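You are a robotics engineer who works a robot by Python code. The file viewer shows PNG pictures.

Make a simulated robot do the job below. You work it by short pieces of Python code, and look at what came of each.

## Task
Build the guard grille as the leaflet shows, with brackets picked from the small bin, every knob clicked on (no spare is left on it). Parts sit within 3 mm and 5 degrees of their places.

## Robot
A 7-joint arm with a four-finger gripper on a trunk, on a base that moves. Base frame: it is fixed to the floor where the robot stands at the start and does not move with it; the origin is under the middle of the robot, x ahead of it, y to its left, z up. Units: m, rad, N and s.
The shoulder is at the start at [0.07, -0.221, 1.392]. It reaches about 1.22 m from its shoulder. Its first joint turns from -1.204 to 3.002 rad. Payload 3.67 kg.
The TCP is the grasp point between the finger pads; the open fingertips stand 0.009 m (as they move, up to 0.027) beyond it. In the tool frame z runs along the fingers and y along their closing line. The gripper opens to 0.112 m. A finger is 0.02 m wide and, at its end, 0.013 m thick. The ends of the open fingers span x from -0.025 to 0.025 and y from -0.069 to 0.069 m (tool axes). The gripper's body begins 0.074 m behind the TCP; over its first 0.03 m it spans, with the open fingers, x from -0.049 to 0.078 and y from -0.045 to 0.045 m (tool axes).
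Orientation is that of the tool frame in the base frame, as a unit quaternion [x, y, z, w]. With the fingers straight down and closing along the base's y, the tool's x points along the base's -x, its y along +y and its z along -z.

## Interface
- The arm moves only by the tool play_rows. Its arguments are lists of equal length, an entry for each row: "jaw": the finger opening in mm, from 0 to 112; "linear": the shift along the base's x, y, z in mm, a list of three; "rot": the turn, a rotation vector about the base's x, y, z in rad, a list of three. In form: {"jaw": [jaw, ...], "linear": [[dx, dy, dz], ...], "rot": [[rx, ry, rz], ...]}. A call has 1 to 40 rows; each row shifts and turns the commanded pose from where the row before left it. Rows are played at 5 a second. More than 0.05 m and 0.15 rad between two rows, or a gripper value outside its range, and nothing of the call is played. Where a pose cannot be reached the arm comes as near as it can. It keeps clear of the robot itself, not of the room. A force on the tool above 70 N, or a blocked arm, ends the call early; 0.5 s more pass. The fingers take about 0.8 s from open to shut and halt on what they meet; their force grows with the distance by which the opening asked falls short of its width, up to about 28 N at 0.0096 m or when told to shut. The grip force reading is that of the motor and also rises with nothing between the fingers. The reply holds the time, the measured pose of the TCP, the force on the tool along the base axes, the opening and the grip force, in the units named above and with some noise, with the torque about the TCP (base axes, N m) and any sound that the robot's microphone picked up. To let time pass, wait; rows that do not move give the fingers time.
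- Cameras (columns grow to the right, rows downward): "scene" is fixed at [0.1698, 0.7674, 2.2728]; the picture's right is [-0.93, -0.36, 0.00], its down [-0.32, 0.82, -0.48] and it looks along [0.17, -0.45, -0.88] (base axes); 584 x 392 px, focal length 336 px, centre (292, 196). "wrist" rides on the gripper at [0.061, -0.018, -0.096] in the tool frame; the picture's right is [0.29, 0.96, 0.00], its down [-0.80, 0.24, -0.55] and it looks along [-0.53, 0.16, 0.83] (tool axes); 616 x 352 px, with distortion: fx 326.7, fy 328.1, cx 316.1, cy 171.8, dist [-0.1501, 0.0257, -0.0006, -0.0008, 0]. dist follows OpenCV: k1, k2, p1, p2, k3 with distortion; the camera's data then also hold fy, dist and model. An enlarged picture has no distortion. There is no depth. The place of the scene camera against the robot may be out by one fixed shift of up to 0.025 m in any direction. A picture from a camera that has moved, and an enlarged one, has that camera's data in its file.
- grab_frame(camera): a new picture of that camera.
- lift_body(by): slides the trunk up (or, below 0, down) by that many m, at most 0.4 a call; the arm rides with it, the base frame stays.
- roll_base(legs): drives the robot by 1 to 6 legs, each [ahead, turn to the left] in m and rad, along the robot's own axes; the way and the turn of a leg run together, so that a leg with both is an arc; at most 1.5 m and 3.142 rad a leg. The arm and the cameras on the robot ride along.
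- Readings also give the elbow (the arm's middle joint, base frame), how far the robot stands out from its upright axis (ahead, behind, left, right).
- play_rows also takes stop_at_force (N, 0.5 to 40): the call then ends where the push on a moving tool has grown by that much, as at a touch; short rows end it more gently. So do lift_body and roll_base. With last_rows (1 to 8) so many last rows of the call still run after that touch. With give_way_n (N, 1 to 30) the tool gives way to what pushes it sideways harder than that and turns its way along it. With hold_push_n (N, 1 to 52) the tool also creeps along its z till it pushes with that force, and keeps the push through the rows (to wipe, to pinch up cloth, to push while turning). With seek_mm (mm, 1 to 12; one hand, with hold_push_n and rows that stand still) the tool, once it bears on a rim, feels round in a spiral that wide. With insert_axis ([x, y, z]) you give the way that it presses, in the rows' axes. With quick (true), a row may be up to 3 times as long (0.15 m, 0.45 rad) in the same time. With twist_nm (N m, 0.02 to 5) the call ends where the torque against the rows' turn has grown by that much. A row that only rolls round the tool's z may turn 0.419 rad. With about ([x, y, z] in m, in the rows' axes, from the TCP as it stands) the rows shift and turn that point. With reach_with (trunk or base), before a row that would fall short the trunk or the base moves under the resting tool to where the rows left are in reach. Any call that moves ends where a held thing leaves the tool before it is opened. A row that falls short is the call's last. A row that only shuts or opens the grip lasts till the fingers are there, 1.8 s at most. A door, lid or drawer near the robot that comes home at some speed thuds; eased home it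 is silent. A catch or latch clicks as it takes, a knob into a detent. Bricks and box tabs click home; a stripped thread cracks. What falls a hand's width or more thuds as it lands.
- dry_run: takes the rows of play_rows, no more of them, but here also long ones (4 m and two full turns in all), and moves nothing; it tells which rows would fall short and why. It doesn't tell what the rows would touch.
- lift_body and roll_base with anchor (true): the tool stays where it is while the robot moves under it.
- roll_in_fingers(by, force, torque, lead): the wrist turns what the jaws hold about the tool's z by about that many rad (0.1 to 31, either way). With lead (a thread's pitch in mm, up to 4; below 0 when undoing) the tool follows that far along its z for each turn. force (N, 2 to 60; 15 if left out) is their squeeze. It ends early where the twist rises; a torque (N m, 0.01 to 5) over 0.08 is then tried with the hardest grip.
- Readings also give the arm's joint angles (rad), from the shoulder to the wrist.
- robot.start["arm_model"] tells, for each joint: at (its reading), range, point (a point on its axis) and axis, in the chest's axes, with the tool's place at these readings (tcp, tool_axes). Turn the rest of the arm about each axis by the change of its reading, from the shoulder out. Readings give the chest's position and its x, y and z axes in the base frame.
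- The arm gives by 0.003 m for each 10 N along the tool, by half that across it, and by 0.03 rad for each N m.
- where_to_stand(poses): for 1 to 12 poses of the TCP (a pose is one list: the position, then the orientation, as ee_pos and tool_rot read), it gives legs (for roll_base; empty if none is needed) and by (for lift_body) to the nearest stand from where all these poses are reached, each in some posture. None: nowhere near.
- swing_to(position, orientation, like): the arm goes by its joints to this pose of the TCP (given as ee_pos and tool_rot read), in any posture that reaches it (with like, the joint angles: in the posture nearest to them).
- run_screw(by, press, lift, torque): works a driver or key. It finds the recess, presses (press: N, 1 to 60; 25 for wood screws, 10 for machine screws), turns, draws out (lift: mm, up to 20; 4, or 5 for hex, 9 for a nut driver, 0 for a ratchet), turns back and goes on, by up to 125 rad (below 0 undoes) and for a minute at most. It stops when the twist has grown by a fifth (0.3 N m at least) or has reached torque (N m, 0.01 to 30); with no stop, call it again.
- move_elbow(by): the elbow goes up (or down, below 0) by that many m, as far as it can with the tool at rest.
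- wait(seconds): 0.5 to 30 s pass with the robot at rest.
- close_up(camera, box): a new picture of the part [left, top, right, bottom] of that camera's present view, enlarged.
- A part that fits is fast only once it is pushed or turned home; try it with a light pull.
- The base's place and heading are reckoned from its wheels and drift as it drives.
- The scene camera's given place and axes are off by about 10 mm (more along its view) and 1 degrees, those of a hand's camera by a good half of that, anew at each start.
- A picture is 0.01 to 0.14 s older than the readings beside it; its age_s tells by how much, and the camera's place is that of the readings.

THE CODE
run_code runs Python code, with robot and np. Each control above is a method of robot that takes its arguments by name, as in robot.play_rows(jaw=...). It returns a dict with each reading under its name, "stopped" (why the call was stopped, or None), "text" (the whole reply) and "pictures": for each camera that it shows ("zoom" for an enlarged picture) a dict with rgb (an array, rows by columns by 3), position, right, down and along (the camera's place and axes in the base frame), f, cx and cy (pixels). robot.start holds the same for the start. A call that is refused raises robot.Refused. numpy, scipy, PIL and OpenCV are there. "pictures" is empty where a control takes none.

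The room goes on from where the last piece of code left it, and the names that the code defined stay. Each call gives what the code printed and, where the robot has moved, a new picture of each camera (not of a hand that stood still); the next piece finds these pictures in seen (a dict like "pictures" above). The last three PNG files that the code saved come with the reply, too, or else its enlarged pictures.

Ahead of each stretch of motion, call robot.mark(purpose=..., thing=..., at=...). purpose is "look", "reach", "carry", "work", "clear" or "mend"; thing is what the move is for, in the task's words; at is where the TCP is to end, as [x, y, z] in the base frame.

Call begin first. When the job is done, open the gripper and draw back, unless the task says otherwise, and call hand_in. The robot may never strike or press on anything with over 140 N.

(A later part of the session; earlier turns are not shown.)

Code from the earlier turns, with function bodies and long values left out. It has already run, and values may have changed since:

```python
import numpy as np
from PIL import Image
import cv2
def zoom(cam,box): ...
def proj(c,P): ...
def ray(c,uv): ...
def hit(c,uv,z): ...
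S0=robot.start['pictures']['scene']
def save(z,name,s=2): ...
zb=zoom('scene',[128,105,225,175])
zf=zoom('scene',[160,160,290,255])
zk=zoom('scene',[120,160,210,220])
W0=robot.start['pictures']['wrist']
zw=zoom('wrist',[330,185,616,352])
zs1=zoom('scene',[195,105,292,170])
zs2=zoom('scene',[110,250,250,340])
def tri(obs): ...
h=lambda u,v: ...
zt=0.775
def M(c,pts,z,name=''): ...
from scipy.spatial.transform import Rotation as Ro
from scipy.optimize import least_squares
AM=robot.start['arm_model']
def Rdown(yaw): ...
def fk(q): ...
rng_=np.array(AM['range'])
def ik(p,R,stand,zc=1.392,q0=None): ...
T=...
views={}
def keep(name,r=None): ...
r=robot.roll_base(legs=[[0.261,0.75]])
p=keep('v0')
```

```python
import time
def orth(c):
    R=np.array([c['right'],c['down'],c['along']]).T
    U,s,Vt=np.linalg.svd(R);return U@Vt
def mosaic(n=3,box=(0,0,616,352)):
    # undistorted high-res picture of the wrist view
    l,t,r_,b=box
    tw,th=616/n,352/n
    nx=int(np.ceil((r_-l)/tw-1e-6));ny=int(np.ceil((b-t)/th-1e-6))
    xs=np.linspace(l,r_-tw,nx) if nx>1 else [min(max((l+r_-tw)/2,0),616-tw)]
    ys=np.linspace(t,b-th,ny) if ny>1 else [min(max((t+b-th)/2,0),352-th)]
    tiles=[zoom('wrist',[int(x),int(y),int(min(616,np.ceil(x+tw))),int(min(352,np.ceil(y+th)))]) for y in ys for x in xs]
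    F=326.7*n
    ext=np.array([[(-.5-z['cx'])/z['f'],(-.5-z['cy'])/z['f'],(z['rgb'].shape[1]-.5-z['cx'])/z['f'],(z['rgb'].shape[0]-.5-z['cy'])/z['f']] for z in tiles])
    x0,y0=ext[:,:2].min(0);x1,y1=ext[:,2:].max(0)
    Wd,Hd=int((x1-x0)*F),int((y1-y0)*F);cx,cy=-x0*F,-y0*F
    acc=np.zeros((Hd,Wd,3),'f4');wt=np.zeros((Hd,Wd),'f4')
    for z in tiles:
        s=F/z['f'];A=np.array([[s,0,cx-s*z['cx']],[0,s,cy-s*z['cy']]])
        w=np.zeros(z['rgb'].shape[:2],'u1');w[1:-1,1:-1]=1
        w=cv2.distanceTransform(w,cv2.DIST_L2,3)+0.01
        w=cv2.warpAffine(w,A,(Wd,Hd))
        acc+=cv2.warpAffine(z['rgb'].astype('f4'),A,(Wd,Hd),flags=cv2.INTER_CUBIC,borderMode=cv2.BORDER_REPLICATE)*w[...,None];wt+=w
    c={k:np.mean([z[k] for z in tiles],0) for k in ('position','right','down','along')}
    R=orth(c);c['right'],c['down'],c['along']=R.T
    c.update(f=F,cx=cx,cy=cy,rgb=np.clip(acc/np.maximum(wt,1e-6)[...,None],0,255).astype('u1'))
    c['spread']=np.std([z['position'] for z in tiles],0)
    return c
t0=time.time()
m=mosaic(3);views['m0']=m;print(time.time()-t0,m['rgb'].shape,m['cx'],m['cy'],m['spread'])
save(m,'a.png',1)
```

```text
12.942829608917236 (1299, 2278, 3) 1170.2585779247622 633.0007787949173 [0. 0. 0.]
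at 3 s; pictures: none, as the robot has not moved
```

View /workdir/runs/start0/a.png

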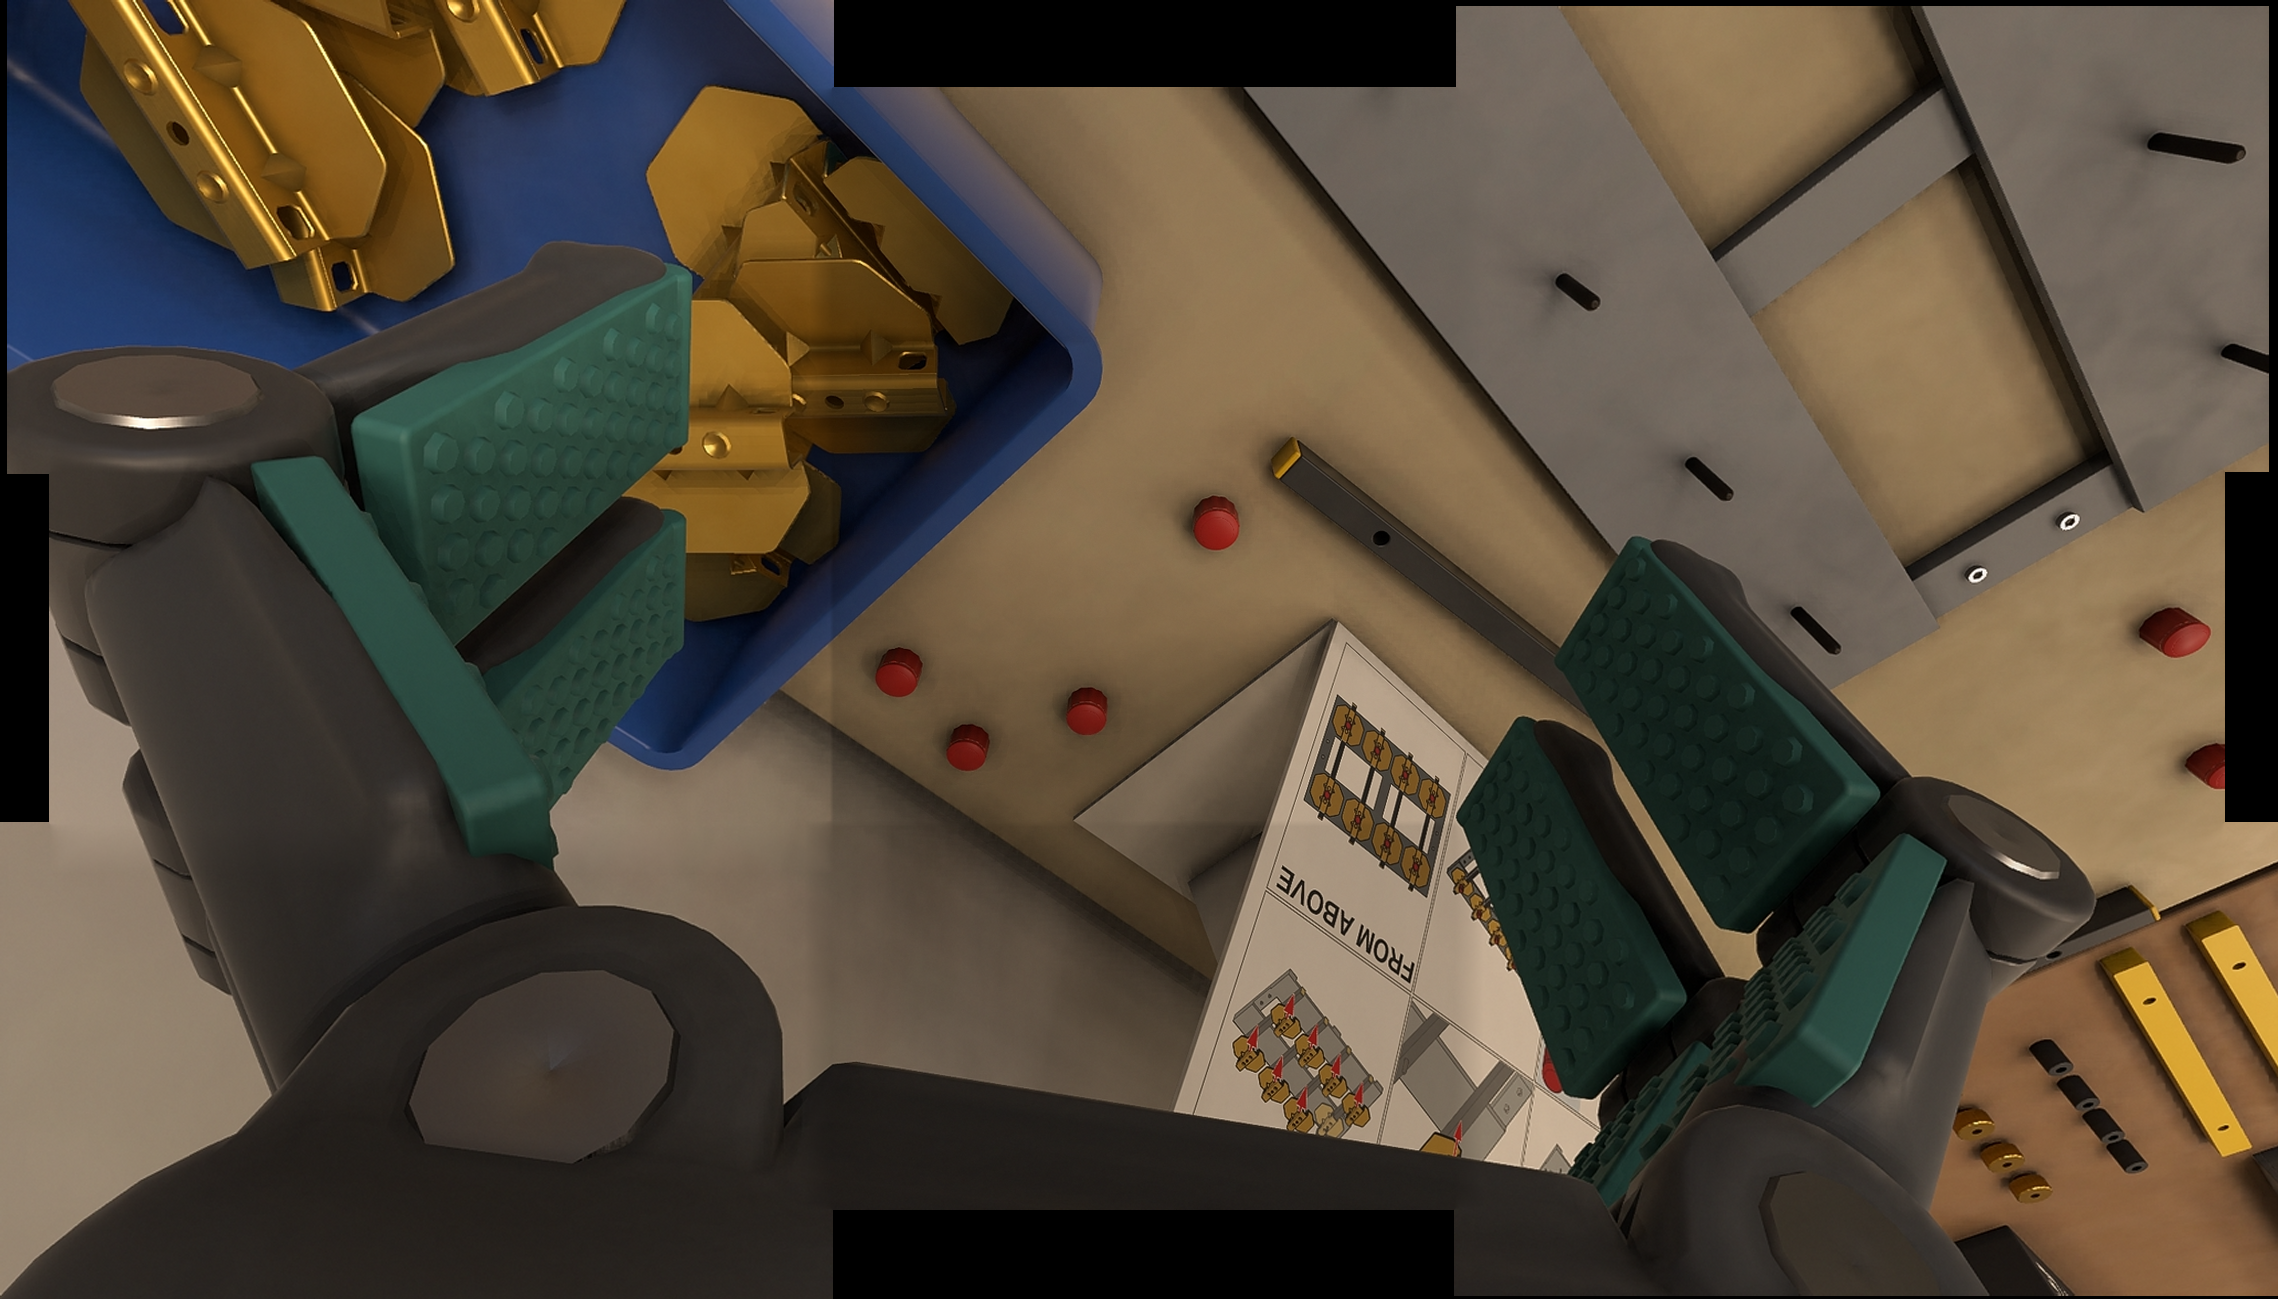

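```python
_zoom=zoom
def zoom(cam,box):
    z=dict(robot.close_up(camera=cam,box=box)['pictures']['zoom']);z['cx']-=.5;z['cy']-=.5;z['cam']=cam;return z
for z in (zb,zf,zk,zs1,zs2): z['cx']-=.5;z['cy']-=.5;z['cam']='scene'
m['cx']-=.55;m['cy']-=.55;m['cam']='wrist'
CAL={'wrist':np.zeros(6),'scene':np.zeros(6)}
def cal(c,CALx=None):
    k=(CALx or CAL)[c.get('cam','wrist')]
    R=orth(c);d=dict(c)
    d['position']=c['position']+R@k[:3]
    R2=R@Ro.from_rotvec(k[3:6]).as_matrix()
    d['right'],d['down'],d['along']=R2.T
    return d
# tool-frame camera (nominal)
Rt=Ro.from_quat(robot.start['tool_rot']).as_matrix()
print(Rt.T@orth(W0), Rt.T@(W0['position']-robot.start['ee_pos']))
Rt=Ro.from_quat(r['tool_rot']).as_matrix()
print(Rt.T@orth(m), Rt.T@(m['position']-r['ee_pos']))
RC=Rt.T@orth(m);PC=Rt.T@(m['position']-r['ee_pos'])
def toolcam(c):
    d=dict(c);d['position']=PC.copy();d['right'],d['down'],d['along']=RC.T;return cal(d)
tc=toolcam(m)
for uv,y in [((690,272),-.056),((688,447),-.056),((684,515),-.056),((683,645),-.056),((1632,540),.056),((1556,660),.056),((1518,718),.056),((1458,815),.056),((408,440),-.056),((1858,795),.056)]:
    d=ray(tc,uv);print(uv,tc['position']+d*(y-tc['position'][1])/d[1])
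for a,b in [((1381,538),(zf,h(259,314))),((1216,528),(zk,h(769,371))),((897,678),(zk,h(398,222))),((1337,621),(zk,h(726,567))),((1976,574),(zf,h(475,680))),((2068,521),(zf,h(543,688))),((1560,281),(zf,h(464,280))),((1594,303),(zf,h(453,254)))]:
    print(tri([(m,a),b]))
# leaflet top corner
U=np.array([np.cos(.237),np.sin(.237),0]);V=np.array([-U[1],U[0],0])
p0=hit(zk,h(726,567),zt);d=ray(zk,h(58,167));pt=zk['position']+d*((p0-zk['position'])@V)/(d@V);print(p0,pt,(pt-p0)@U)
```

```text
[[ 0.2877 -0.7981 -0.5294]
 [ 0.9577  0.2383  0.1612]
 [-0.0025 -0.5534  0.8329]] [ 0.0621 -0.0171 -0.0968]
[[ 0.2867 -0.7964 -0.5326]
 [ 0.958   0.2392  0.158 ]
 [ 0.0016 -0.5555  0.8315]] [ 0.0612 -0.0182 -0.0947]
(690, 272) [ 0.0252 -0.056   0.0035]
(688, 447) [ 0.006  -0.056   0.0041]
(684, 515) [-0.0022 -0.056   0.0036]
(683, 645) [-0.0212 -0.056   0.0043]
(1632, 540) [0.0205 0.056  0.017 ]
(1556, 660) [0.0007 0.056  0.017 ]
(1518, 718) [-0.0103  0.056   0.0172]
(1458, 815) [-0.0302  0.056   0.0169]
(408, 440) [ 0.0254 -0.056  -0.0386]
(1858, 795) [ 0.0217  0.056  -0.0316]
(array([0.9779, 0.2041, 0.7675]), array([0.008, 0.008]))
(array([1.0426, 0.1627, 0.7609]), array([0.0089, 0.0089]))
(array([1.2221, 0.1534, 0.7652]), array([0.0123, 0.0123]))
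(array([1.0167, 0.244 , 0.7546]), array([0.0092, 0.0092]))
(array([0.7395, 0.3703, 0.7669]), array([0.007, 0.007]))
(array([0.6998, 0.3607, 0.7676]), array([0.0064, 0.0064]))
(array([0.8693, 0.1357, 0.7634]), array([0.005, 0.005]))
(array([0.868 , 0.1363, 0.7979]), array([0.0048, 0.0048]))
[0.9956 0.2491 0.775 ] [1.1456 0.2854 1.0281] 0.1543166126738353
at 3 s; pictures: none, as the robot has not moved
```

```python
for i in range(6):
    w=robot.wait(seconds=0.5);c=robot.grab_frame(camera='wrist')['pictures']['wrist']
    Rt=Ro.from_quat(w['tool_rot']).as_matrix()
    print(w['ee_pos'],w['tool_rot'],c['position'],c['along'],c['right'],Rt.T@(c['position']-w['ee_pos']),w['robot x, y, heading'])
print(m['position'],m['along'],m['right'])
```

```text
[0.9906, 0.0227, 1.0848] [-0.363, 0.932, 0.001, 0.0] [ 0.958  -0.032   1.1795] [ 0.2839  0.4765 -0.8321] [-0.8593  0.5116 -0.0003] [ 0.0609 -0.0181 -0.0948] [0.2387, 0.0904, 0.739]
[0.9896, 0.0217, 1.0835] [-0.363, 0.932, 0.001, 0.0] [ 0.9575 -0.0314  1.1821] [ 0.2842  0.4771 -0.8316] [-0.8591  0.5119  0.    ] [ 0.0595 -0.0172 -0.0987] [0.2387, 0.0904, 0.739]
[0.9895, 0.0216, 1.0835] [-0.363, 0.932, 0.001, 0.0] [ 0.9574 -0.0315  1.1821] [ 0.2843  0.4771 -0.8316] [-0.8591  0.512   0.    ] [ 0.0595 -0.0172 -0.0987] [0.2387, 0.0904, 0.739]
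[0.9895, 0.0216, 1.0835] [-0.363, 0.932, 0.001, 0.0] [ 0.9574 -0.0315  1.1821] [ 0.2843  0.4771 -0.8316] [-0.8591  0.512   0.    ] [ 0.0595 -0.0172 -0.0987] [0.2387, 0.0904, 0.739]
[0.9895, 0.0216, 1.0835] [-0.363, 0.932, 0.001, 0.0] [ 0.9574 -0.0315  1.1821] [ 0.2843  0.4771 -0.8316] [-0.8591  0.512   0.    ] [ 0.0595 -0.0172 -0.0987] [0.2387, 0.0904, 0.739]
[0.9895, 0.0215, 1.0835] [-0.363, 0.932, 0.001, 0.0] [ 0.9574 -0.0315  1.1821] [ 0.2843  0.4771 -0.8316] [-0.859  0.512  0.   ] [ 0.0594 -0.0171 -0.0987] [0.2387, 0.0904, 0.739]
[ 0.9582 -0.0317  1.1794] [ 0.2839  0.476  -0.8324] [-0.8591  0.5117 -0.0004]
at 6 s; pictures: scene, wrist
```

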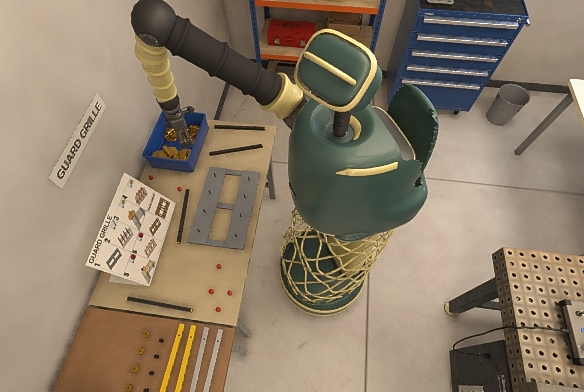

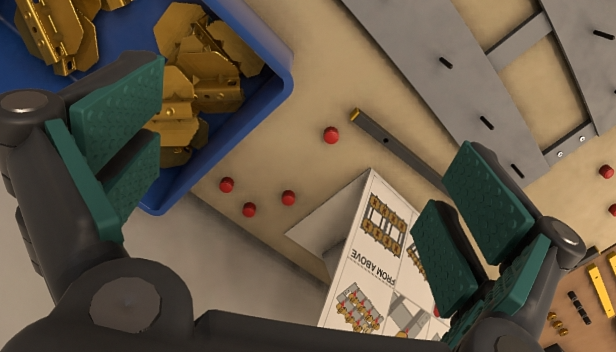

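```python
CAL['wrist'][:3]=RC.T@np.array([.0027,.003,-.002])
PC=np.array([.061,-.018,-.096])
Rs=[Ro.from_quat(w['tool_rot']).as_matrix().T@orth(c),Ro.from_quat(robot.start['tool_rot']).as_matrix().T@orth(W0),RC]
RC=Ro.from_matrix(Rs).mean().as_matrix()
tc=toolcam(m)
for uv in [(553,1068),(155,388),(2005,835)]:
  for x in (.027,):
    d=ray(tc,uv);print(uv,tc['position']+d*(x-tc['position'][0])/d[0])
class St: pass
G=St();G.p=np.array([.9902,.0224,1.0845]);G.R=Ro.from_quat([-0.363,0.932,0.0005,0]);G.jaw=112;G.last=w
LOG=[]
def rows_for(wps,v=0.04,wr=0.13,smooth=1):
    P=[G.p];Rl=[G.R];J=[];jaw=G.jaw
    for wp in wps:
        p=np.array(wp[0],float);R=wp[1] if wp[1] is not None else Rl[-1]
        if len(wp)>2 and wp[2] is not None: jaw=wp[2]
        vv=wp[3] if len(wp)>3 else v
        p0,R0=P[-1],Rl[-1];rv=(R*R0.inv()).as_rotvec()
        n=max(1,int(np.ceil(max(np.linalg.norm(p-p0)/vv,np.linalg.norm(rv)/wr)-1e-9)))
        for i in range(1,n+1):
            P.append(p0+(p-p0)*i/n);Rl.append(Ro.from_rotvec(rv*i/n)*R0);J.append(jaw)
    for s in range(smooth):
        P2=[P[0]]+P+[P[-1]];R2=[Rl[0]]+Rl+[Rl[-1]]
        P=[(P2[i]+P2[i+1])/2 for i in range(len(P2)-1)]
        Rl=[Ro.from_rotvec((R2[i+1]*R2[i].inv()).as_rotvec()/2)*R2[i] for i in range(len(R2)-1)]
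        J=[J[0]]+J
    lin=[((P[i+1]-P[i])*1000).tolist() for i in range(len(J))]
    rot=[(Rl[i+1]*Rl[i].inv()).as_rotvec().tolist() for i in range(len(J))]
    return dict(jaw=[float(j) for j in J],linear=lin,rot=rot),P[-1],Rl[-1],J[-1]
def brief(r):
    ee=np.array(r['ee_pos']);Re=Ro.from_quat(r['tool_rot'])
    extra=[l for l in r['text'].split('\n') if not l.startswith(('time','ee_pos','tool_rot','wrist_force','torque:','gripper_width','grip_force','joint angles','elbow','trunk travel','robot x','stands out','chest'))]
    print('t',r['time'],'ee',ee,'err mm',np.round((ee-G.p)*1000,1),'rot',np.round((Re*G.R.inv()).as_rotvec(),3),'F',r['wrist_force'],'T',r['torque'],'w',r['gripper_width'],r['grip_force'],*extra)
def go(wps,v=0.04,wr=0.13,smooth=1,**kw):
    rows,p,R,j=rows_for(wps,v,wr,smooth)
    n=len(rows['jaw'])
    for a in range(0,n,40):
        r=robot.play_rows(**{k:x[a:a+40] for k,x in rows.items()},**kw)
        if r['stopped']: break
    G.last=r;G.jaw=j
    if r['stopped']:
        print('STOPPED',r['stopped']);G.p=np.array(r['ee_pos']);G.R=Ro.from_quat(r['tool_rot'])
    else: G.p=p;G.R=R
    LOG.append((G.p.copy(),G.R,r['ee_pos'],r['tool_rot'],r['joint angles'],r['chest position'],r['chest axes'],r['stopped']))
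    brief(r);return r
def dry(wps,**k):
    rows,p,R,j=rows_for(wps,**k);print(len(rows['jaw']),robot.dry_run(**{k:x[:40] for k,x in rows.items()})['text'])
def look(name,n=3,box=(0,0,616,352)):
    c=mosaic(n,box);c['cam']='wrist';c['ee']=np.array(G.last['ee_pos']);c['Ree']=Ro.from_quat(G.last['tool_rot']);c['cmd']=G.p.copy();c['Rcmd']=G.R;c['w']=G.last['gripper_width']
    views[name]=c;return c
m['ee']=np.array([.9908,.023,1.0846]);m['Ree']=Ro.from_quat([-0.363,0.932,0,-0.001]);m['cmd']=G.p.copy();m['Rcmd']=G.R
dry([((.93,.16,.97),Rdown(1.5),60),((.945,.28,.87),Rdown(1.94),44)])
robot.mark(purpose='reach',thing='first bar',at=[0.945,0.28,0.80])
r=go([((.93,.14,.97),Rdown(1.55),44)])
m1=look('m1');save(m1,'a.png',.7);print(m1['rgb'].shape,m1['position']-m1['ee']-m1['Ree'].apply(PC))
```

```text
(553, 1068) [ 0.027  -0.0266 -0.0778]
(155, 388) [ 0.027  -0.067  -0.0414]
(2005, 835) [ 0.027   0.0683 -0.0396]
11 every row is in reach
t 8.0 ee [0.9312 0.1376 0.971 ] err mm [ 1.2 -2.4  1. ] rot [ 0.001  0.004 -0.005] F [-0.1, -0.6, -0.2] T [-0.01, 0.02, -0.01] w 0.044 0.2 joints allow a turn about the tool's z of: [5.411, -2.967]
(1299, 2278, 3) [-0.0019  0.0015 -0.0005]
at 8 s; pictures: scene, wrist, a.png
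```

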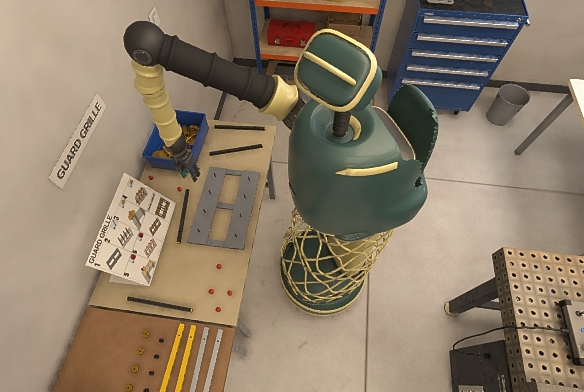

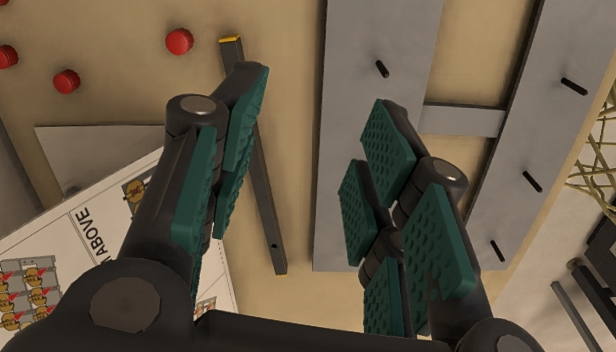

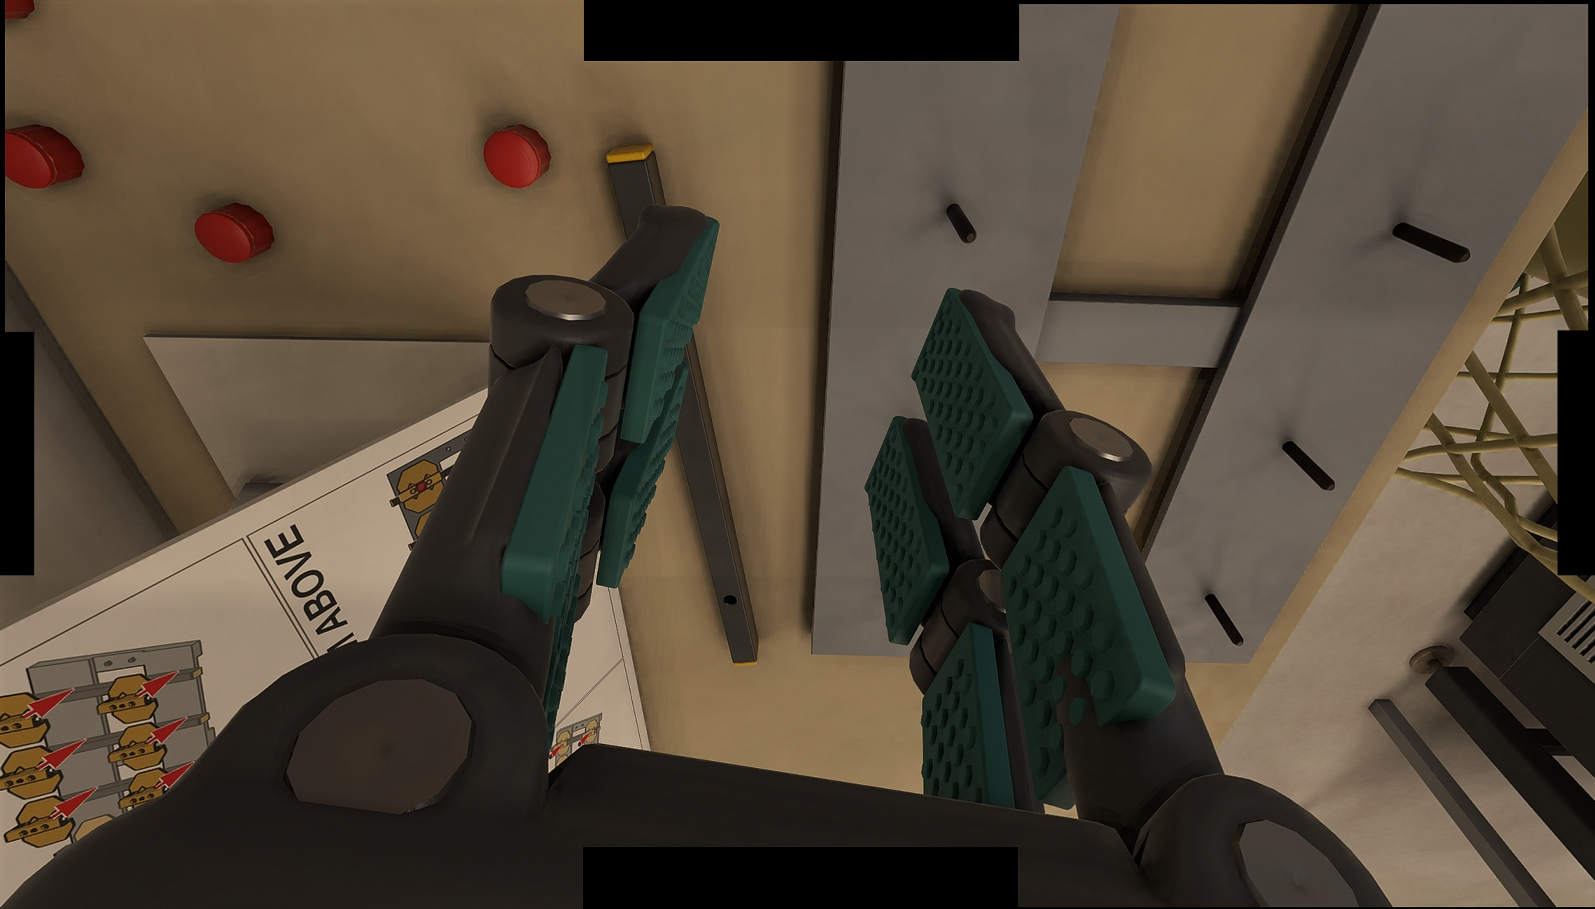

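```python
ANG=np.arange(24)*np.pi/12;DIRS=np.stack([np.cos(ANG),np.sin(ANG)],1)
def blob(c,uv,kind,rad=40):
    u,v=int(round(uv[0])),int(round(uv[1]));im=c['rgb']
    x0,y0=max(u-rad,0),max(v-rad,0);cr=im[y0:v+rad+1,x0:u+rad+1].astype('f4')
    K=4;cr=cv2.resize(cr,None,fx=K,fy=K,interpolation=cv2.INTER_CUBIC)
    su,sv=int((uv[0]-x0+.5)*K),int((uv[1]-y0+.5)*K)
    if kind=='red':
        g=cr[...,1]/(cr[...,0]+3);g=cv2.GaussianBlur(g,(0,0),1.5);lo=.25;hi=np.percentile(g,70);th=(lo+hi)/2
        th=min(th,.52)
    else:
        g=cv2.GaussianBlur(cr.mean(2),(0,0),1.5);lo=np.percentile(g[max(sv-6,0):sv+7,max(su-6,0):su+7],30)
        th=lo+(12 if kind=='stud' else 7)
    for it in range(1 if kind=='red' else 4):
        n,lab=cv2.connectedComponents((g<th).astype('u1'))
        ys,xs=np.nonzero(lab)
        if len(ys)==0: return None
        i=np.argmin((xs-su)**2+(ys-sv)**2);mk=(lab==lab[ys[i],xs[i]]).astype('u1')
        if kind!='red':
            ring=(cv2.dilate(mk,np.ones((25,25),'u1'))>0)&~(cv2.dilate(mk,np.ones((13,13),'u1'))>0)
            th=(np.median(g[mk>0])+np.median(g[ring]))/2
    if mk[0].any() or mk[-1].any() or mk[:,0].any() or mk[:,-1].any(): return None
    ys,xs=np.nonzero(mk);P=np.stack([(xs+.5)/K-.5+x0,(ys+.5)/K-.5+y0],1)
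    return (P@DIRS.T).max(0)+.5/K
A_=np.arange(32)*np.pi/16;CIRC=np.stack([np.cos(A_),np.sin(A_),0*A_],1)
def lathe(xy,prof): return np.concatenate([CIRC*r+[xy[0],xy[1],z] for r,z in prof])
PAR=dict(fx=.77,fy=.165,fyaw=.237,fz=.775,a=.105,b=.18,sr=.003,sh=.034,sc=.001,zt=.76,kr=.011,kh=.018,kc=.0015,hr=.004,bh=.016,
 Cx=.945,Cy=.285,Cyaw=1.94,Ax=.925,Ay=-.31,Ayaw=.32,Bx=.875,By=-.165,Byaw=.56,Dx=.82,Dy=.70,Dyaw=.195)
for i,k in enumerate([(.6435,.4627),(.6235,.5752),(.5449,.5513),(.5601,.6314),(1.19,.166),(1.0165,.1727),(1.189,.222),(1.1226,.233)]):
    PAR['K%dx'%i]=k[0]+.015;PAR['K%dy'%i]=k[1]-.008
def studxy(name,P=None):
    P=P or PAR;u=np.array([np.cos(P['fyaw']),np.sin(P['fyaw'])]);v=np.array([-u[1],u[0]])
    return np.array([P['fx'],P['fy']])+u*P['b']*(.5 if name[0]=='F' else -.5)+v*P['a']*(int(name[1])-2.5)
def shape(name,P=None):
    P=P or PAR
    if name[0] in 'FN': return lathe(studxy(name,P),[(P['sr'],P['fz']),(P['sr'],P['fz']+P['sh']-1.5*P['sc']),(P['sr']-P['sc'],P['fz']+P['sh'])])
    if name[0]=='K': return lathe((P[name+'x'],P[name+'y']),[(P['kr'],P['zt']),(P['kr'],P['zt']+P['kh']-P['kc']),(P['kr']-P['kc'],P['zt']+P['kh'])])
    b=name[0];s=1 if name[1]=='+' else -1
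    return lathe((P[b+'x']+s*P['b']/2*np.cos(P[b+'yaw']),P[b+'y']+s*P['b']/2*np.sin(P[b+'yaw'])),[(P['hr'],P['zt']+P['bh'])])
OBS=[]
def addobs(vn,name,uv,rad=40):
    kind='stud' if name[0] in 'FN' else 'red' if name[0]=='K' else 'hole'
    s=blob(views[vn],uv,kind,rad)
    if s is None: print('fail',vn,name);return
    OBS[:]=[o for o in OBS if o[:2]!=(vn,name)];OBS.append((vn,name,s))
views.update(zf=zf,zk=zk,zs1=zs1,zs2=zs2)
for n_,uv in dict(F1=(501,123),F2=(459,268),F3=(414,421),F4=(367,583),N1=(781,155),N2=(747,301),N3=(711,456),N4=(673,621),K5=(208,240)).items(): addobs('zf',n_,h(*uv),20)
addobs('zf','C-',h(259,314),8);addobs('zf','C+',h(211,587),8)
addobs('zk','K4',h(400,232),30);addobs('zk','K5',h(771,381),30);addobs('zk','C-',h(851,497),10)
for n_,uv in {'A-':(725,269),'A+':(347,255),'B-':(689,497),'B+':(294,559)}.items(): addobs('zs1',n_,h(*uv),9)
for n_,uv in {'D+':(243,436),'D-':(573,498)}.items(): addobs('zs2',n_,h(*uv),9)
for n_,uv in {'K0':(908,154),'K1':(843,363),'K2':(998,375),'K3':(901,513)}.items(): addobs('zs2',n_,h(*uv),20)
for n_,uv in {'F2':(1577,291),'F3':(1708,479),'F4':(1815,630),'N3':(2195,148),'K0':(2175,632),'K4':(898,672),'K5':(1216,522),'K6':(967,747),'K7':(1086,710)}.items(): addobs('m0',n_,uv,65)
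addobs('m0','C-',(1381,538),18)
for n_,uv in {'F2':(960,222),'N2':(1430,242),'N3':(1308,465),'N4':(1224,618),'K5':(517,156),'K7':(234,232)}.items(): addobs('m1',n_,np.array(uv)/.7,75)
addobs('m1','C+',np.array((730,600))/.7,16)
POSE={}
def vcam(vn,CALx=None,POSEx=None):
    c=dict(views[vn]);dp=(POSEx if POSEx is not None else POSE).get(vn)
    if c['cam']=='wrist':
        c['position']=(c['position']+c['ee']+Ro.from_matrix(orth(c)@RC.T).apply(PC))/2
    if dp is not None:
        c['position']=c['position']+dp[:3];R=Ro.from_rotvec(dp[3:]).as_matrix()@orth(c);c['right'],c['down'],c['along']=R.T
    return cal(c,CALx)
PRI=dict(sc=(.001,.0003),kc=(.0015,.001),bh=(.016,.001))
EXTRA=[]
def BA(verbose=True):
    keys=list(PAR);wv=sorted({o[0] for o in OBS if views[o[0]]['cam']=='wrist'})
    x0=np.r_[[PAR[k] for k in keys],CAL['wrist'],CAL['scene'],np.concatenate([POSE.get(v,np.zeros(6)) for v in wv])]
    nk=len(keys)
    def un(x): return dict(zip(keys,x[:nk])),dict(wrist=x[nk:nk+6],scene=x[nk+6:nk+12]),{v:x[nk+12+6*i:nk+18+6*i] for i,v in enumerate(wv)}
    def f(x,det=False):
        P,C,Q=un(x);cs={v:vcam(v,C,Q) for v in {o[0] for o in OBS}};res=[];sh={n:shape(n,P) for n in {o[1] for o in OBS}}
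        for vn,name,s in OBS:
            e=(proj(cs[vn],sh[name])@DIRS.T).max(0)-s
            res.append(e/(1.2 if cs[vn]['cam']=='scene' else 2.5))
        if det: return res
        res+= [C['wrist']/[.004,.004,.004,.008,.008,.008],C['scene']/[.02,.02,.03,.015,.015,.015]]
        res+=[q/[.0006,.0006,.0006,.001,.001,.001] for q in Q.values()]
        res+=[np.array([(P[k]-a)/b for k,(a,b) in PRI.items()]),(x[:nk]-x0[:nk])/1.]
        res+=[np.atleast_1d(g(P,C,Q)) for g in EXTRA]
        return np.concatenate(res)
    s=least_squares(f,x0,x_scale=.001,loss='soft_l1',f_scale=1.5,max_nfev=25)
    P,C,Q=un(s.x);PAR.update(P);CAL.update(C);POSE.update(Q)
    sd=np.sqrt(np.diag(np.linalg.inv(s.jac.T@s.jac)))
    if verbose:
        print({k:round(float(v),4) for k,v in PAR.items()})
        print('sd',{k:round(float(v),4) for k,v in list(zip(keys,sd))[:4]},sd[nk:nk+6])
        print('wrist cal (tool axes)',RC@CAL['wrist'][:3],RC@CAL['wrist'][3:],'scene',CAL['scene'])
        for v in wv: print(v,POSE[v]*1000)
        print([(o[0],o[1],round(float(np.sqrt(np.mean(e**2))),2)) for o,e in zip(OBS,f(s.x,True)) if np.sqrt(np.mean(e**2))>.45])
t0=time.time();BA();print(time.time()-t0)
```

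```text
{'fx': 0.7712, 'fy': 0.1602, 'fyaw': 0.228, 'fz': 0.7955, 'a': 0.1038, 'b': 0.1782, 'sr': 0.0026, 'sh': 0.0334, 'sc': 0.0011, 'zt': 0.7804, 'kr': 0.0101, 'kh': 0.0153, 'kc': 0.0014, 'hr': 0.0037, 'bh': 0.0173, 'Cx': 0.9423, 'Cy': 0.2791, 'Cyaw': 1.9337, 'Ax': 0.9169, 'Ay': -0.3149, 'Ayaw': 0.3066, 'Bx': 0.8693, 'By': -0.168, 'Byaw': 0.5502, 'Dx': 0.8256, 'Dy': 0.6875, 'Dyaw': 0.1871, 'K0x': 0.6635, 'K0y': 0.4481, 'K1x': 0.6444, 'K1y': 0.5605, 'K2x': 0.5659, 'K2y': 0.5376, 'K3x': 0.5817, 'K3y': 0.6175, 'K4x': 1.2102, 'K4y': 0.1488, 'K5x': 1.0354, 'K5y': 0.1568, 'K6x': 1.2104, 'K6y': 0.2051, 'K7x': 1.1437, 'K7y': 0.217}
sd {'fx': 0.0017, 'fy': 0.0018, 'fyaw': 0.0072, 'fz': 0.005} [0.0017 0.0027 0.0036 0.0016 0.0042 0.0059]
wrist cal (tool axes) [0.0042 0.0045 0.0001] [-0.0083 -0.0011 -0.0033] scene [-0.0042 -0.0165  0.0127 -0.0007 -0.0047  0.0104]
m0 [-0.0736  0.1228  0.1653  0.1611  0.6771  0.0997]
m1 [ 0.0651 -0.111  -0.1674  0.3668 -0.4513 -0.0629]
[('m0', 'N3', 0.62)]
3.7299437522888184
at 8 s; pictures: none, as the robot has not moved
```

```python
def show(c,name='a.png',s=.55,marks=None,box=None):
    im=c['rgb'].copy()
    if marks is not None:
        for p in np.atleast_2d(marks): 
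            if np.all(np.abs(p)<1e4): cv2.circle(im,(int(round(p[0]*8)),int(round(p[1]*8))),8,(0,255,255),-1,cv2.LINE_AA,3)
    if box is not None: im=im[max(box[1],0):box[3],max(box[0],0):box[2]]
    Image.fromarray(cv2.resize(im,None,fx=s,fy=s,interpolation=cv2.INTER_AREA if s<1 else cv2.INTER_CUBIC)).save(name)
def auto(vn,names,tol=4):
    c=vcam(vn);H_,W_=c['rgb'].shape[:2];ok=[]
    for n_ in names:
        S=shape(n_)
        if ((S-c['position'])@c['along']).min()<.02: continue
        q=proj(c,S);ce=q.mean(0);ext=np.abs(q-ce).max()
        if q.min()<8 or q[:,0].max()>W_-8 or q[:,1].max()>H_-8: continue
        kind='stud' if n_[0] in 'FN' else 'red' if n_[0]=='K' else 'hole'
        s=blob(c,ce,kind,int(ext*(1.25)+(14 if kind=='hole' else 24)))
        if s is None: continue
        e=s-(q@DIRS.T).max(0);t=np.linalg.lstsq(DIRS,e,rcond=None)[0];rr=np.abs(e-DIRS@t).max()
        if rr<tol and np.linalg.norm(t)<40:
            OBS[:]=[o for o in OBS if o[:2]!=(vn,n_)];OBS.append((vn,n_,s));ok.append((n_,np.round(t,1).tolist(),round(rr,1)))
    print(vn,ok)
STUDS=[a+b for a in 'FN' for b in '1234'];KN=['K%d'%i for i in range(8)]
r=go([((.9423,.279,.865),Rdown(1.934),44)])
m2=look('m2');auto('m2',STUDS+KN+['C+','C-'])
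show(m2,marks=np.concatenate([proj(vcam('m2'),shape(n_))[::4] for n_ in STUDS+['C+','C-']]))
```

```text
t 9.7 ee [0.9393 0.2801 0.8644] err mm [-3.   1.1 -0.6] rot [-0.002  0.004  0.002] F [0.7, 0.0, 0.0] T [0.04, -0.01, -0.02] w 0.044 0.1 joints allow a turn about the tool's z of: [5.585, -2.793]
m2 [('F3', [-15.4, -8.3], np.float64(2.5)), ('C+', [-5.6, -7.8], np.float64(2.1))]
at 10 s; pictures: scene, wrist, a.png
```

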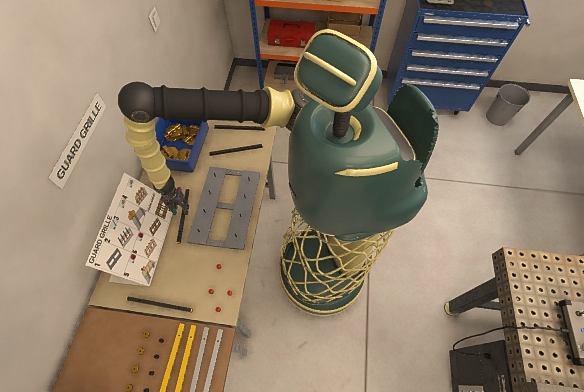

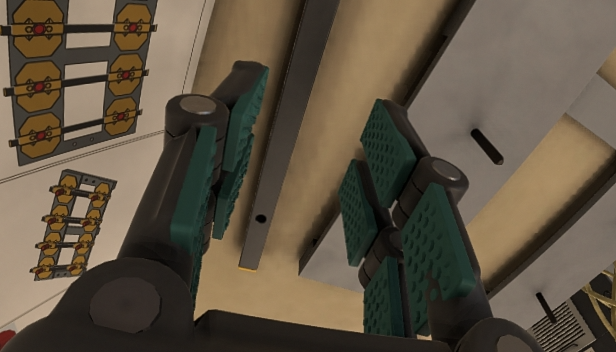

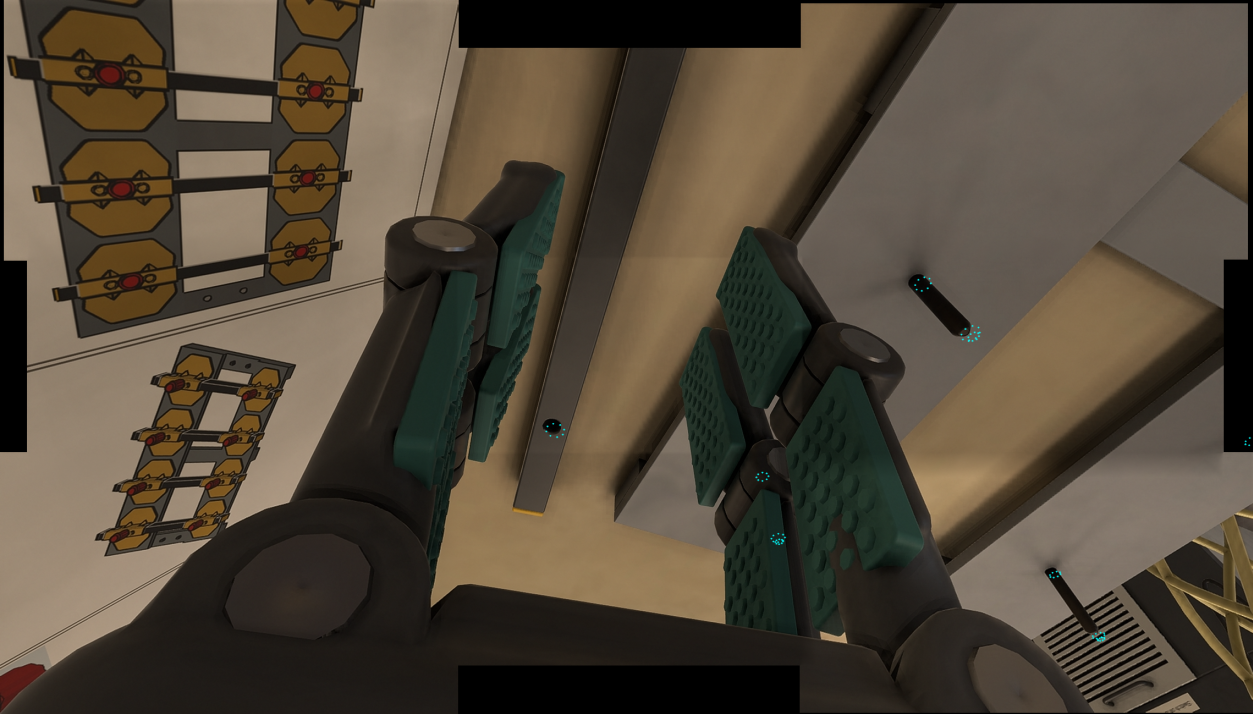

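```python
def crops(items,name='a.png',rad=60,s=2,cols=6):
    out=[]
    for c,uv in items:
        A=np.array([[s,0,s*(rad-uv[0])],[0,s,s*(rad-uv[1])]],float)
        im=cv2.warpAffine(c['rgb'],A,(2*rad*s,2*rad*s),flags=cv2.INTER_CUBIC)
        g=np.clip((im/255.)**.7*300,0,255).astype('u1')
        k=rad*s;cv2.drawMarker(g,(k,k),(0,255,255),cv2.MARKER_CROSS,9,1);out.append(g)
    while len(out)%cols and len(out)>cols: out.append(out[0]*0)
    Image.fromarray(np.vstack([np.hstack(out[i:i+cols]) for i in range(0,len(out),cols)])).save(name)
FP=[(m,(155,388)),(m,(2005,835)),(m1,(809,427)),(m1,(1566,627)),(m,(553,1068)),(m1,(1857,1264))]
crops(FP+[(m,(690,272)),(m,(683,645)),(m,(1632,540)),(m,(1458,815)),(m1,(1357,413)),(m1,(1237,697))],rad=110,s=1)
addobs('m2','N4',np.array((1072,605))/.55,95)
BA()
```

```text
fail m2 N4
{'fx': 0.7715, 'fy': 0.1622, 'fyaw': 0.2254, 'fz': 0.7917, 'a': 0.1049, 'b': 0.18, 'sr': 0.0027, 'sh': 0.0339, 'sc': 0.0012, 'zt': 0.7766, 'kr': 0.0102, 'kh': 0.0154, 'kc': 0.0014, 'hr': 0.0037, 'bh': 0.0174, 'Cx': 0.9446, 'Cy': 0.2818, 'Cyaw': 1.9316, 'Ax': 0.9174, 'Ay': -0.3181, 'Ayaw': 0.3038, 'Bx': 0.8696, 'By': -0.1696, 'Byaw': 0.5475, 'Dx': 0.8278, 'Dy': 0.6947, 'Dyaw': 0.1844, 'K0x': 0.6634, 'K0y': 0.4533, 'K1x': 0.6444, 'K1y': 0.5669, 'K2x': 0.565, 'K2y': 0.544, 'K3x': 0.5813, 'K3y': 0.6246, 'K4x': 1.2148, 'K4y': 0.1495, 'K5x': 1.0382, 'K5y': 0.158, 'K6x': 1.2152, 'K6y': 0.2064, 'K7x': 1.1479, 'K7y': 0.2186}
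sd {'fx': 0.001, 'fy': 0.0009, 'fyaw': 0.0057, 'fz': 0.0043} [0.0013 0.0026 0.0035 0.0016 0.0035 0.0048]
wrist cal (tool axes) [0.0034 0.003  0.0003] [-0.0084 -0.0014 -0.0007] scene [-0.0036 -0.0124 -0.002  -0.0005 -0.0035  0.0128]
m0 [-0.1014  0.1522  0.3852  0.2652  0.7671  0.1497]
m1 [ 0.2299 -0.1875 -0.9462  0.1164 -0.7878 -0.0222]
m2 [-0.1295  0.0404  0.3091  0.1461  0.2287 -0.1263]
[('m0', 'N3', 0.57)]
at 10 s; pictures: a.png
```

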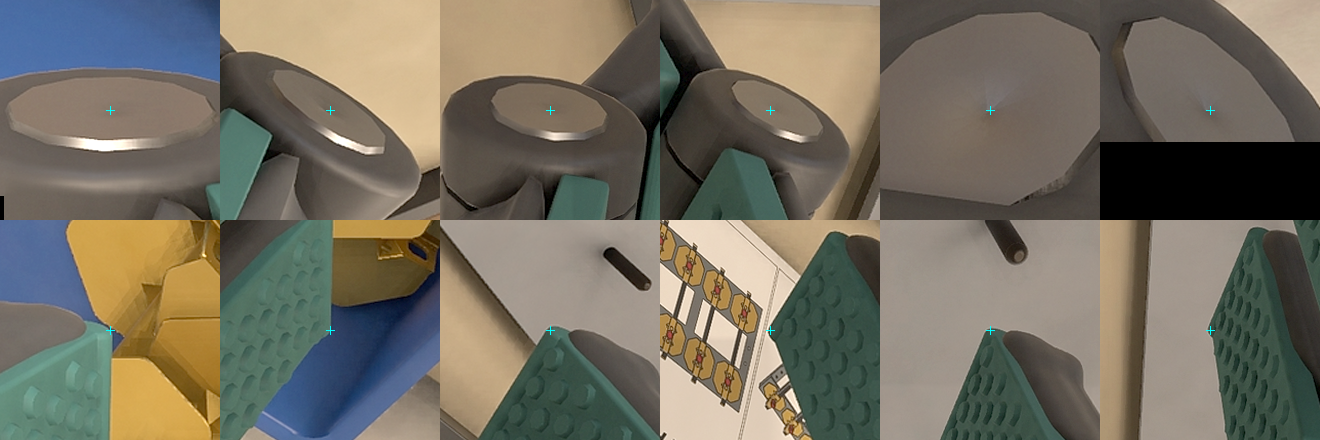

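```python
PAR.update(gx=.027,gz1=-.04,gz2=-.023,gc=.0115,px=.027,py=.0266,pz=-.078,tx=.0243,tz=.0085,ty=0.0005)
PRI.update(tx=(.0243,.0005),tz=(.0085,.0007),ty=(.0005,.0007),a=(.105,.0002),b=(.18,.0002),gc=(.0115,.003))
def tcam(c,C=None):
    d=dict(c);d['position']=PC.copy();d['right'],d['down'],d['along']=RC.T;d['cam']='wrist';return cal(d,C)
def fing(P,C,Q):
    a=tcam(m,C);b=tcam(m1,C);w1=.0559;w2=.022
    L=[(a,(P['gx'],-w1-P['gc'],P['gz1']),(155,386),3),(a,(P['gx'],w1+P['gc'],P['gz1']),(2004,834),3),
       (b,(P['gx'],-w2-P['gc'],P['gz2']),(808,425),3),(b,(P['gx'],w2+P['gc'],P['gz2']),(1570,624),3),
       (a,(P['px'],-P['py'],P['pz']),(553,1068),3),(b,(P['px'],P['py'],P['pz']),(1856,1264),3),
       (a,(P['tx'],-w1-P['ty'],P['tz']),(689,273),4),(a,(-P['tx'],-w1-P['ty'],P['tz']),(683,644),4),(a,(P['tx'],w1+P['ty'],P['tz']),(1632,540),4),(a,(-P['tx'],w1+P['ty'],P['tz']),(1458,815),4),
       (b,(P['tx'],w2+P['ty'],P['tz']+P['gz2']-P['gz1']),(1357,413),4),(b,(-P['tx'],w2+P['ty'],P['tz']+P['gz2']-P['gz1']),(1237,697),4)]
    return np.concatenate([(proj(c,p)-uv)/s for c,p,uv,s in L])
EXTRA[:]=[fing];BA();print(fing(PAR,CAL,POSE))
def truetool(vn):
    c=vcam(vn);t=tcam(views[vn]);R=orth(c)@orth(t).T
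    return c['position']-R@t['position'],Ro.from_matrix(R)
for vn in ('m0','m1','m2'):
    p,R=truetool(vn);c=views[vn];print(vn,(p-c['cmd'])*1000,(R*c['Rcmd'].inv()).as_rotvec(),(c['ee']-c['cmd'])*1000)
```

```text
{'fx': 0.7725, 'fy': 0.163, 'fyaw': 0.2231, 'fz': 0.7945, 'a': 0.105, 'b': 0.1801, 'sr': 0.0027, 'sh': 0.0339, 'sc': 0.0012, 'zt': 0.7795, 'kr': 0.0102, 'kh': 0.0154, 'kc': 0.0015, 'hr': 0.0037, 'bh': 0.0174, 'Cx': 0.9459, 'Cy': 0.2822, 'Cyaw': 1.9295, 'Ax': 0.9174, 'Ay': -0.3181, 'Ayaw': 0.3013, 'Bx': 0.87, 'By': -0.1693, 'Byaw': 0.5451, 'Dx': 0.83, 'Dy': 0.6956, 'Dyaw': 0.1818, 'K0x': 0.665, 'K0y': 0.4546, 'K1x': 0.6463, 'K1y': 0.5682, 'K2x': 0.5668, 'K2y': 0.5455, 'K3x': 0.5833, 'K3y': 0.6261, 'K4x': 1.216, 'K4y': 0.1491, 'K5x': 1.0394, 'K5y': 0.1581, 'K6x': 1.2165, 'K6y': 0.2061, 'K7x': 1.1492, 'K7y': 0.2184, 'gx': 0.0266, 'gz1': -0.0402, 'gz2': -0.0226, 'gc': 0.0129, 'px': 0.0265, 'py': 0.0277, 'pz': -0.078, 'tx': 0.0246, 'tz': 0.0086, 'ty': 0.0005}
sd {'fx': 0.0005, 'fy': 0.0007, 'fyaw': 0.0021, 'fz': 0.0013} [0.0003 0.0005 0.0012 0.0015 0.0018 0.0015]
wrist cal (tool axes) [ 0.003   0.002  -0.0026] [-0.0085 -0.0016  0.0019] scene [-0.0067 -0.0118 -0.0059  0.0001 -0.0022  0.015 ]
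m0 [-0.3546  0.6583  0.4246  0.6403  0.9675  0.2611]
m1 [ 0.1276 -0.2427 -0.8818  0.0648 -0.7601  0.07  ]
m2 [ 0.2002 -0.3088  0.248   0.018   0.0552 -0.0864]
[('m0', 'N3', 0.57)]
[ 0.2271 -0.0286 -0.0737  0.2404  0.2295 -0.2034  0.588   0.2752 -0.0137  0.0912  0.0172 -0.115  -0.3734  0.1873 -1.0214 -0.1077 -0.2868 -0.0761
 -0.4606  0.2278 -0.5807  0.088  -0.2167 -0.5559]
m0 [ 0.2224  1.2172 -0.081 ] [-0.0006  0.0006  0.    ] [0.6 0.6 0.1]
m1 [ 0.334  -1.8293 -0.1005] [ 0.0034  0.0036 -0.0019] [ 1.2 -2.4  1. ]
m2 [-2.8766  0.4746 -0.4043] [-0.0023  0.0028  0.0038] [-3.   1.1 -0.6]
at 10 s; pictures: none, as the robot has not moved
```

```python
def sync(vn):
    p,R=truetool(vn);print('sync',np.round((p-G.p)*1000,1),np.round((R*G.R.inv()).as_rotvec(),4));G.p=p;G.R=R
sync('m2')
r=go([((PAR['Cx'],PAR['Cy'],.809),Rdown(PAR['Cyaw']),44)],v=.025)
m3=look('m3');auto('m3',STUDS+['C+'],5)
show(m3,marks=np.concatenate([proj(vcam('m3'),shape(n_))[::4] for n_ in STUDS+['C+']]),s=.45)
```

```text
sync [-2.9  0.5 -0.4] [-0.0023  0.0028  0.0038]
t 10.9 ee [0.9473 0.2839 0.8107] err mm [1.4 1.7 1.7] rot [ 0.001 -0.003 -0.006] F [-2.1, -0.9, 0.5] T [-0.08, 0.07, -0.02] w 0.0443 0.9 joints allow a turn about the tool's z of: [5.585, -2.793]
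m3 [('F3', [-8.1, -2.4], np.float64(3.1))]
at 11 s; pictures: scene, wrist, a.png
```

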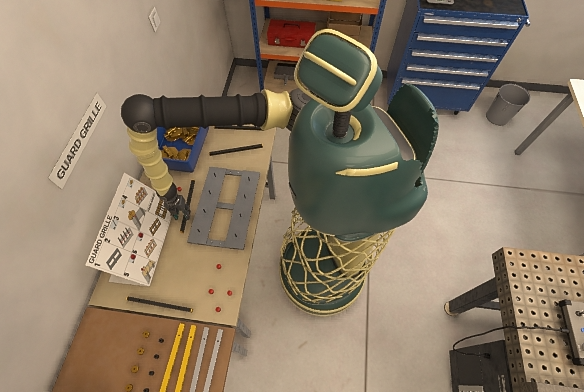

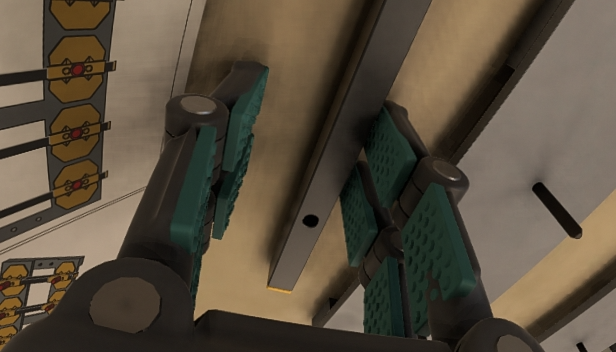

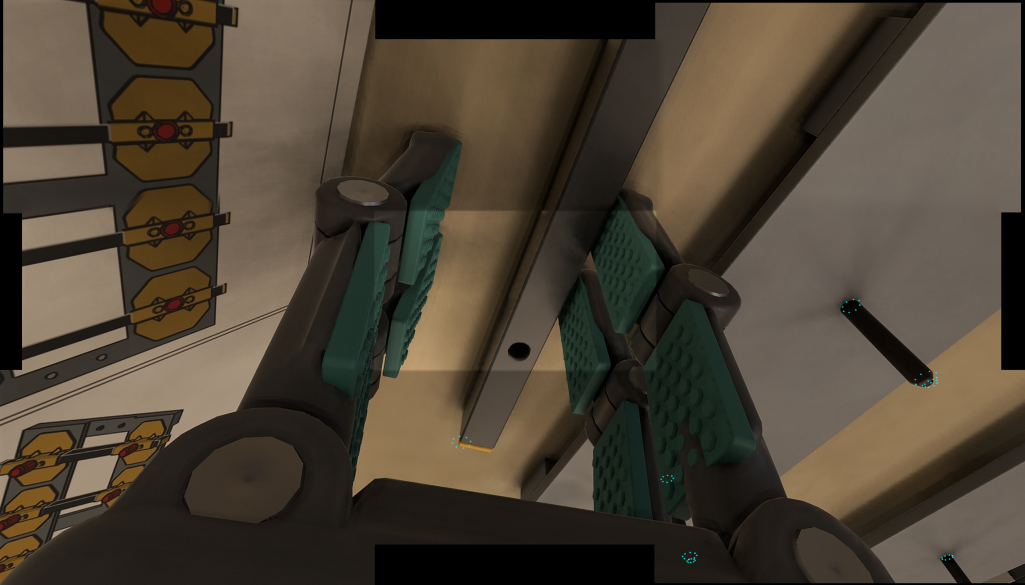

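```python
zf2=zoom('scene',[160,160,290,255]);views['zf2']=zf2;save(zf2,'b.png',1.5)
c3=vcam('m3');zb_=PAR['zt']+PAR['bh']
print('hole',hit(c3,np.array((519,351))/.45,zb_))
e=[hit(c3,np.array(p)/.45,zb_) for p in [(464,441),(493,447),(628,40),(708,5)]];print(np.array(e))
d=np.abs(seen['scene']['rgb'].astype(int)-S0['rgb']).max(2)
Image.fromarray(np.clip(d*3,0,255).astype('u1')).save('c.png')
```

```text
hole [0.9248 0.3128 0.7969]
[[0.9138 0.3652 0.7969]
 [0.9022 0.3614 0.7969]
 [0.9606 0.2229 0.7969]
 [0.9514 0.2078 0.7969]]
at 11 s; pictures: b.png, c.png
```

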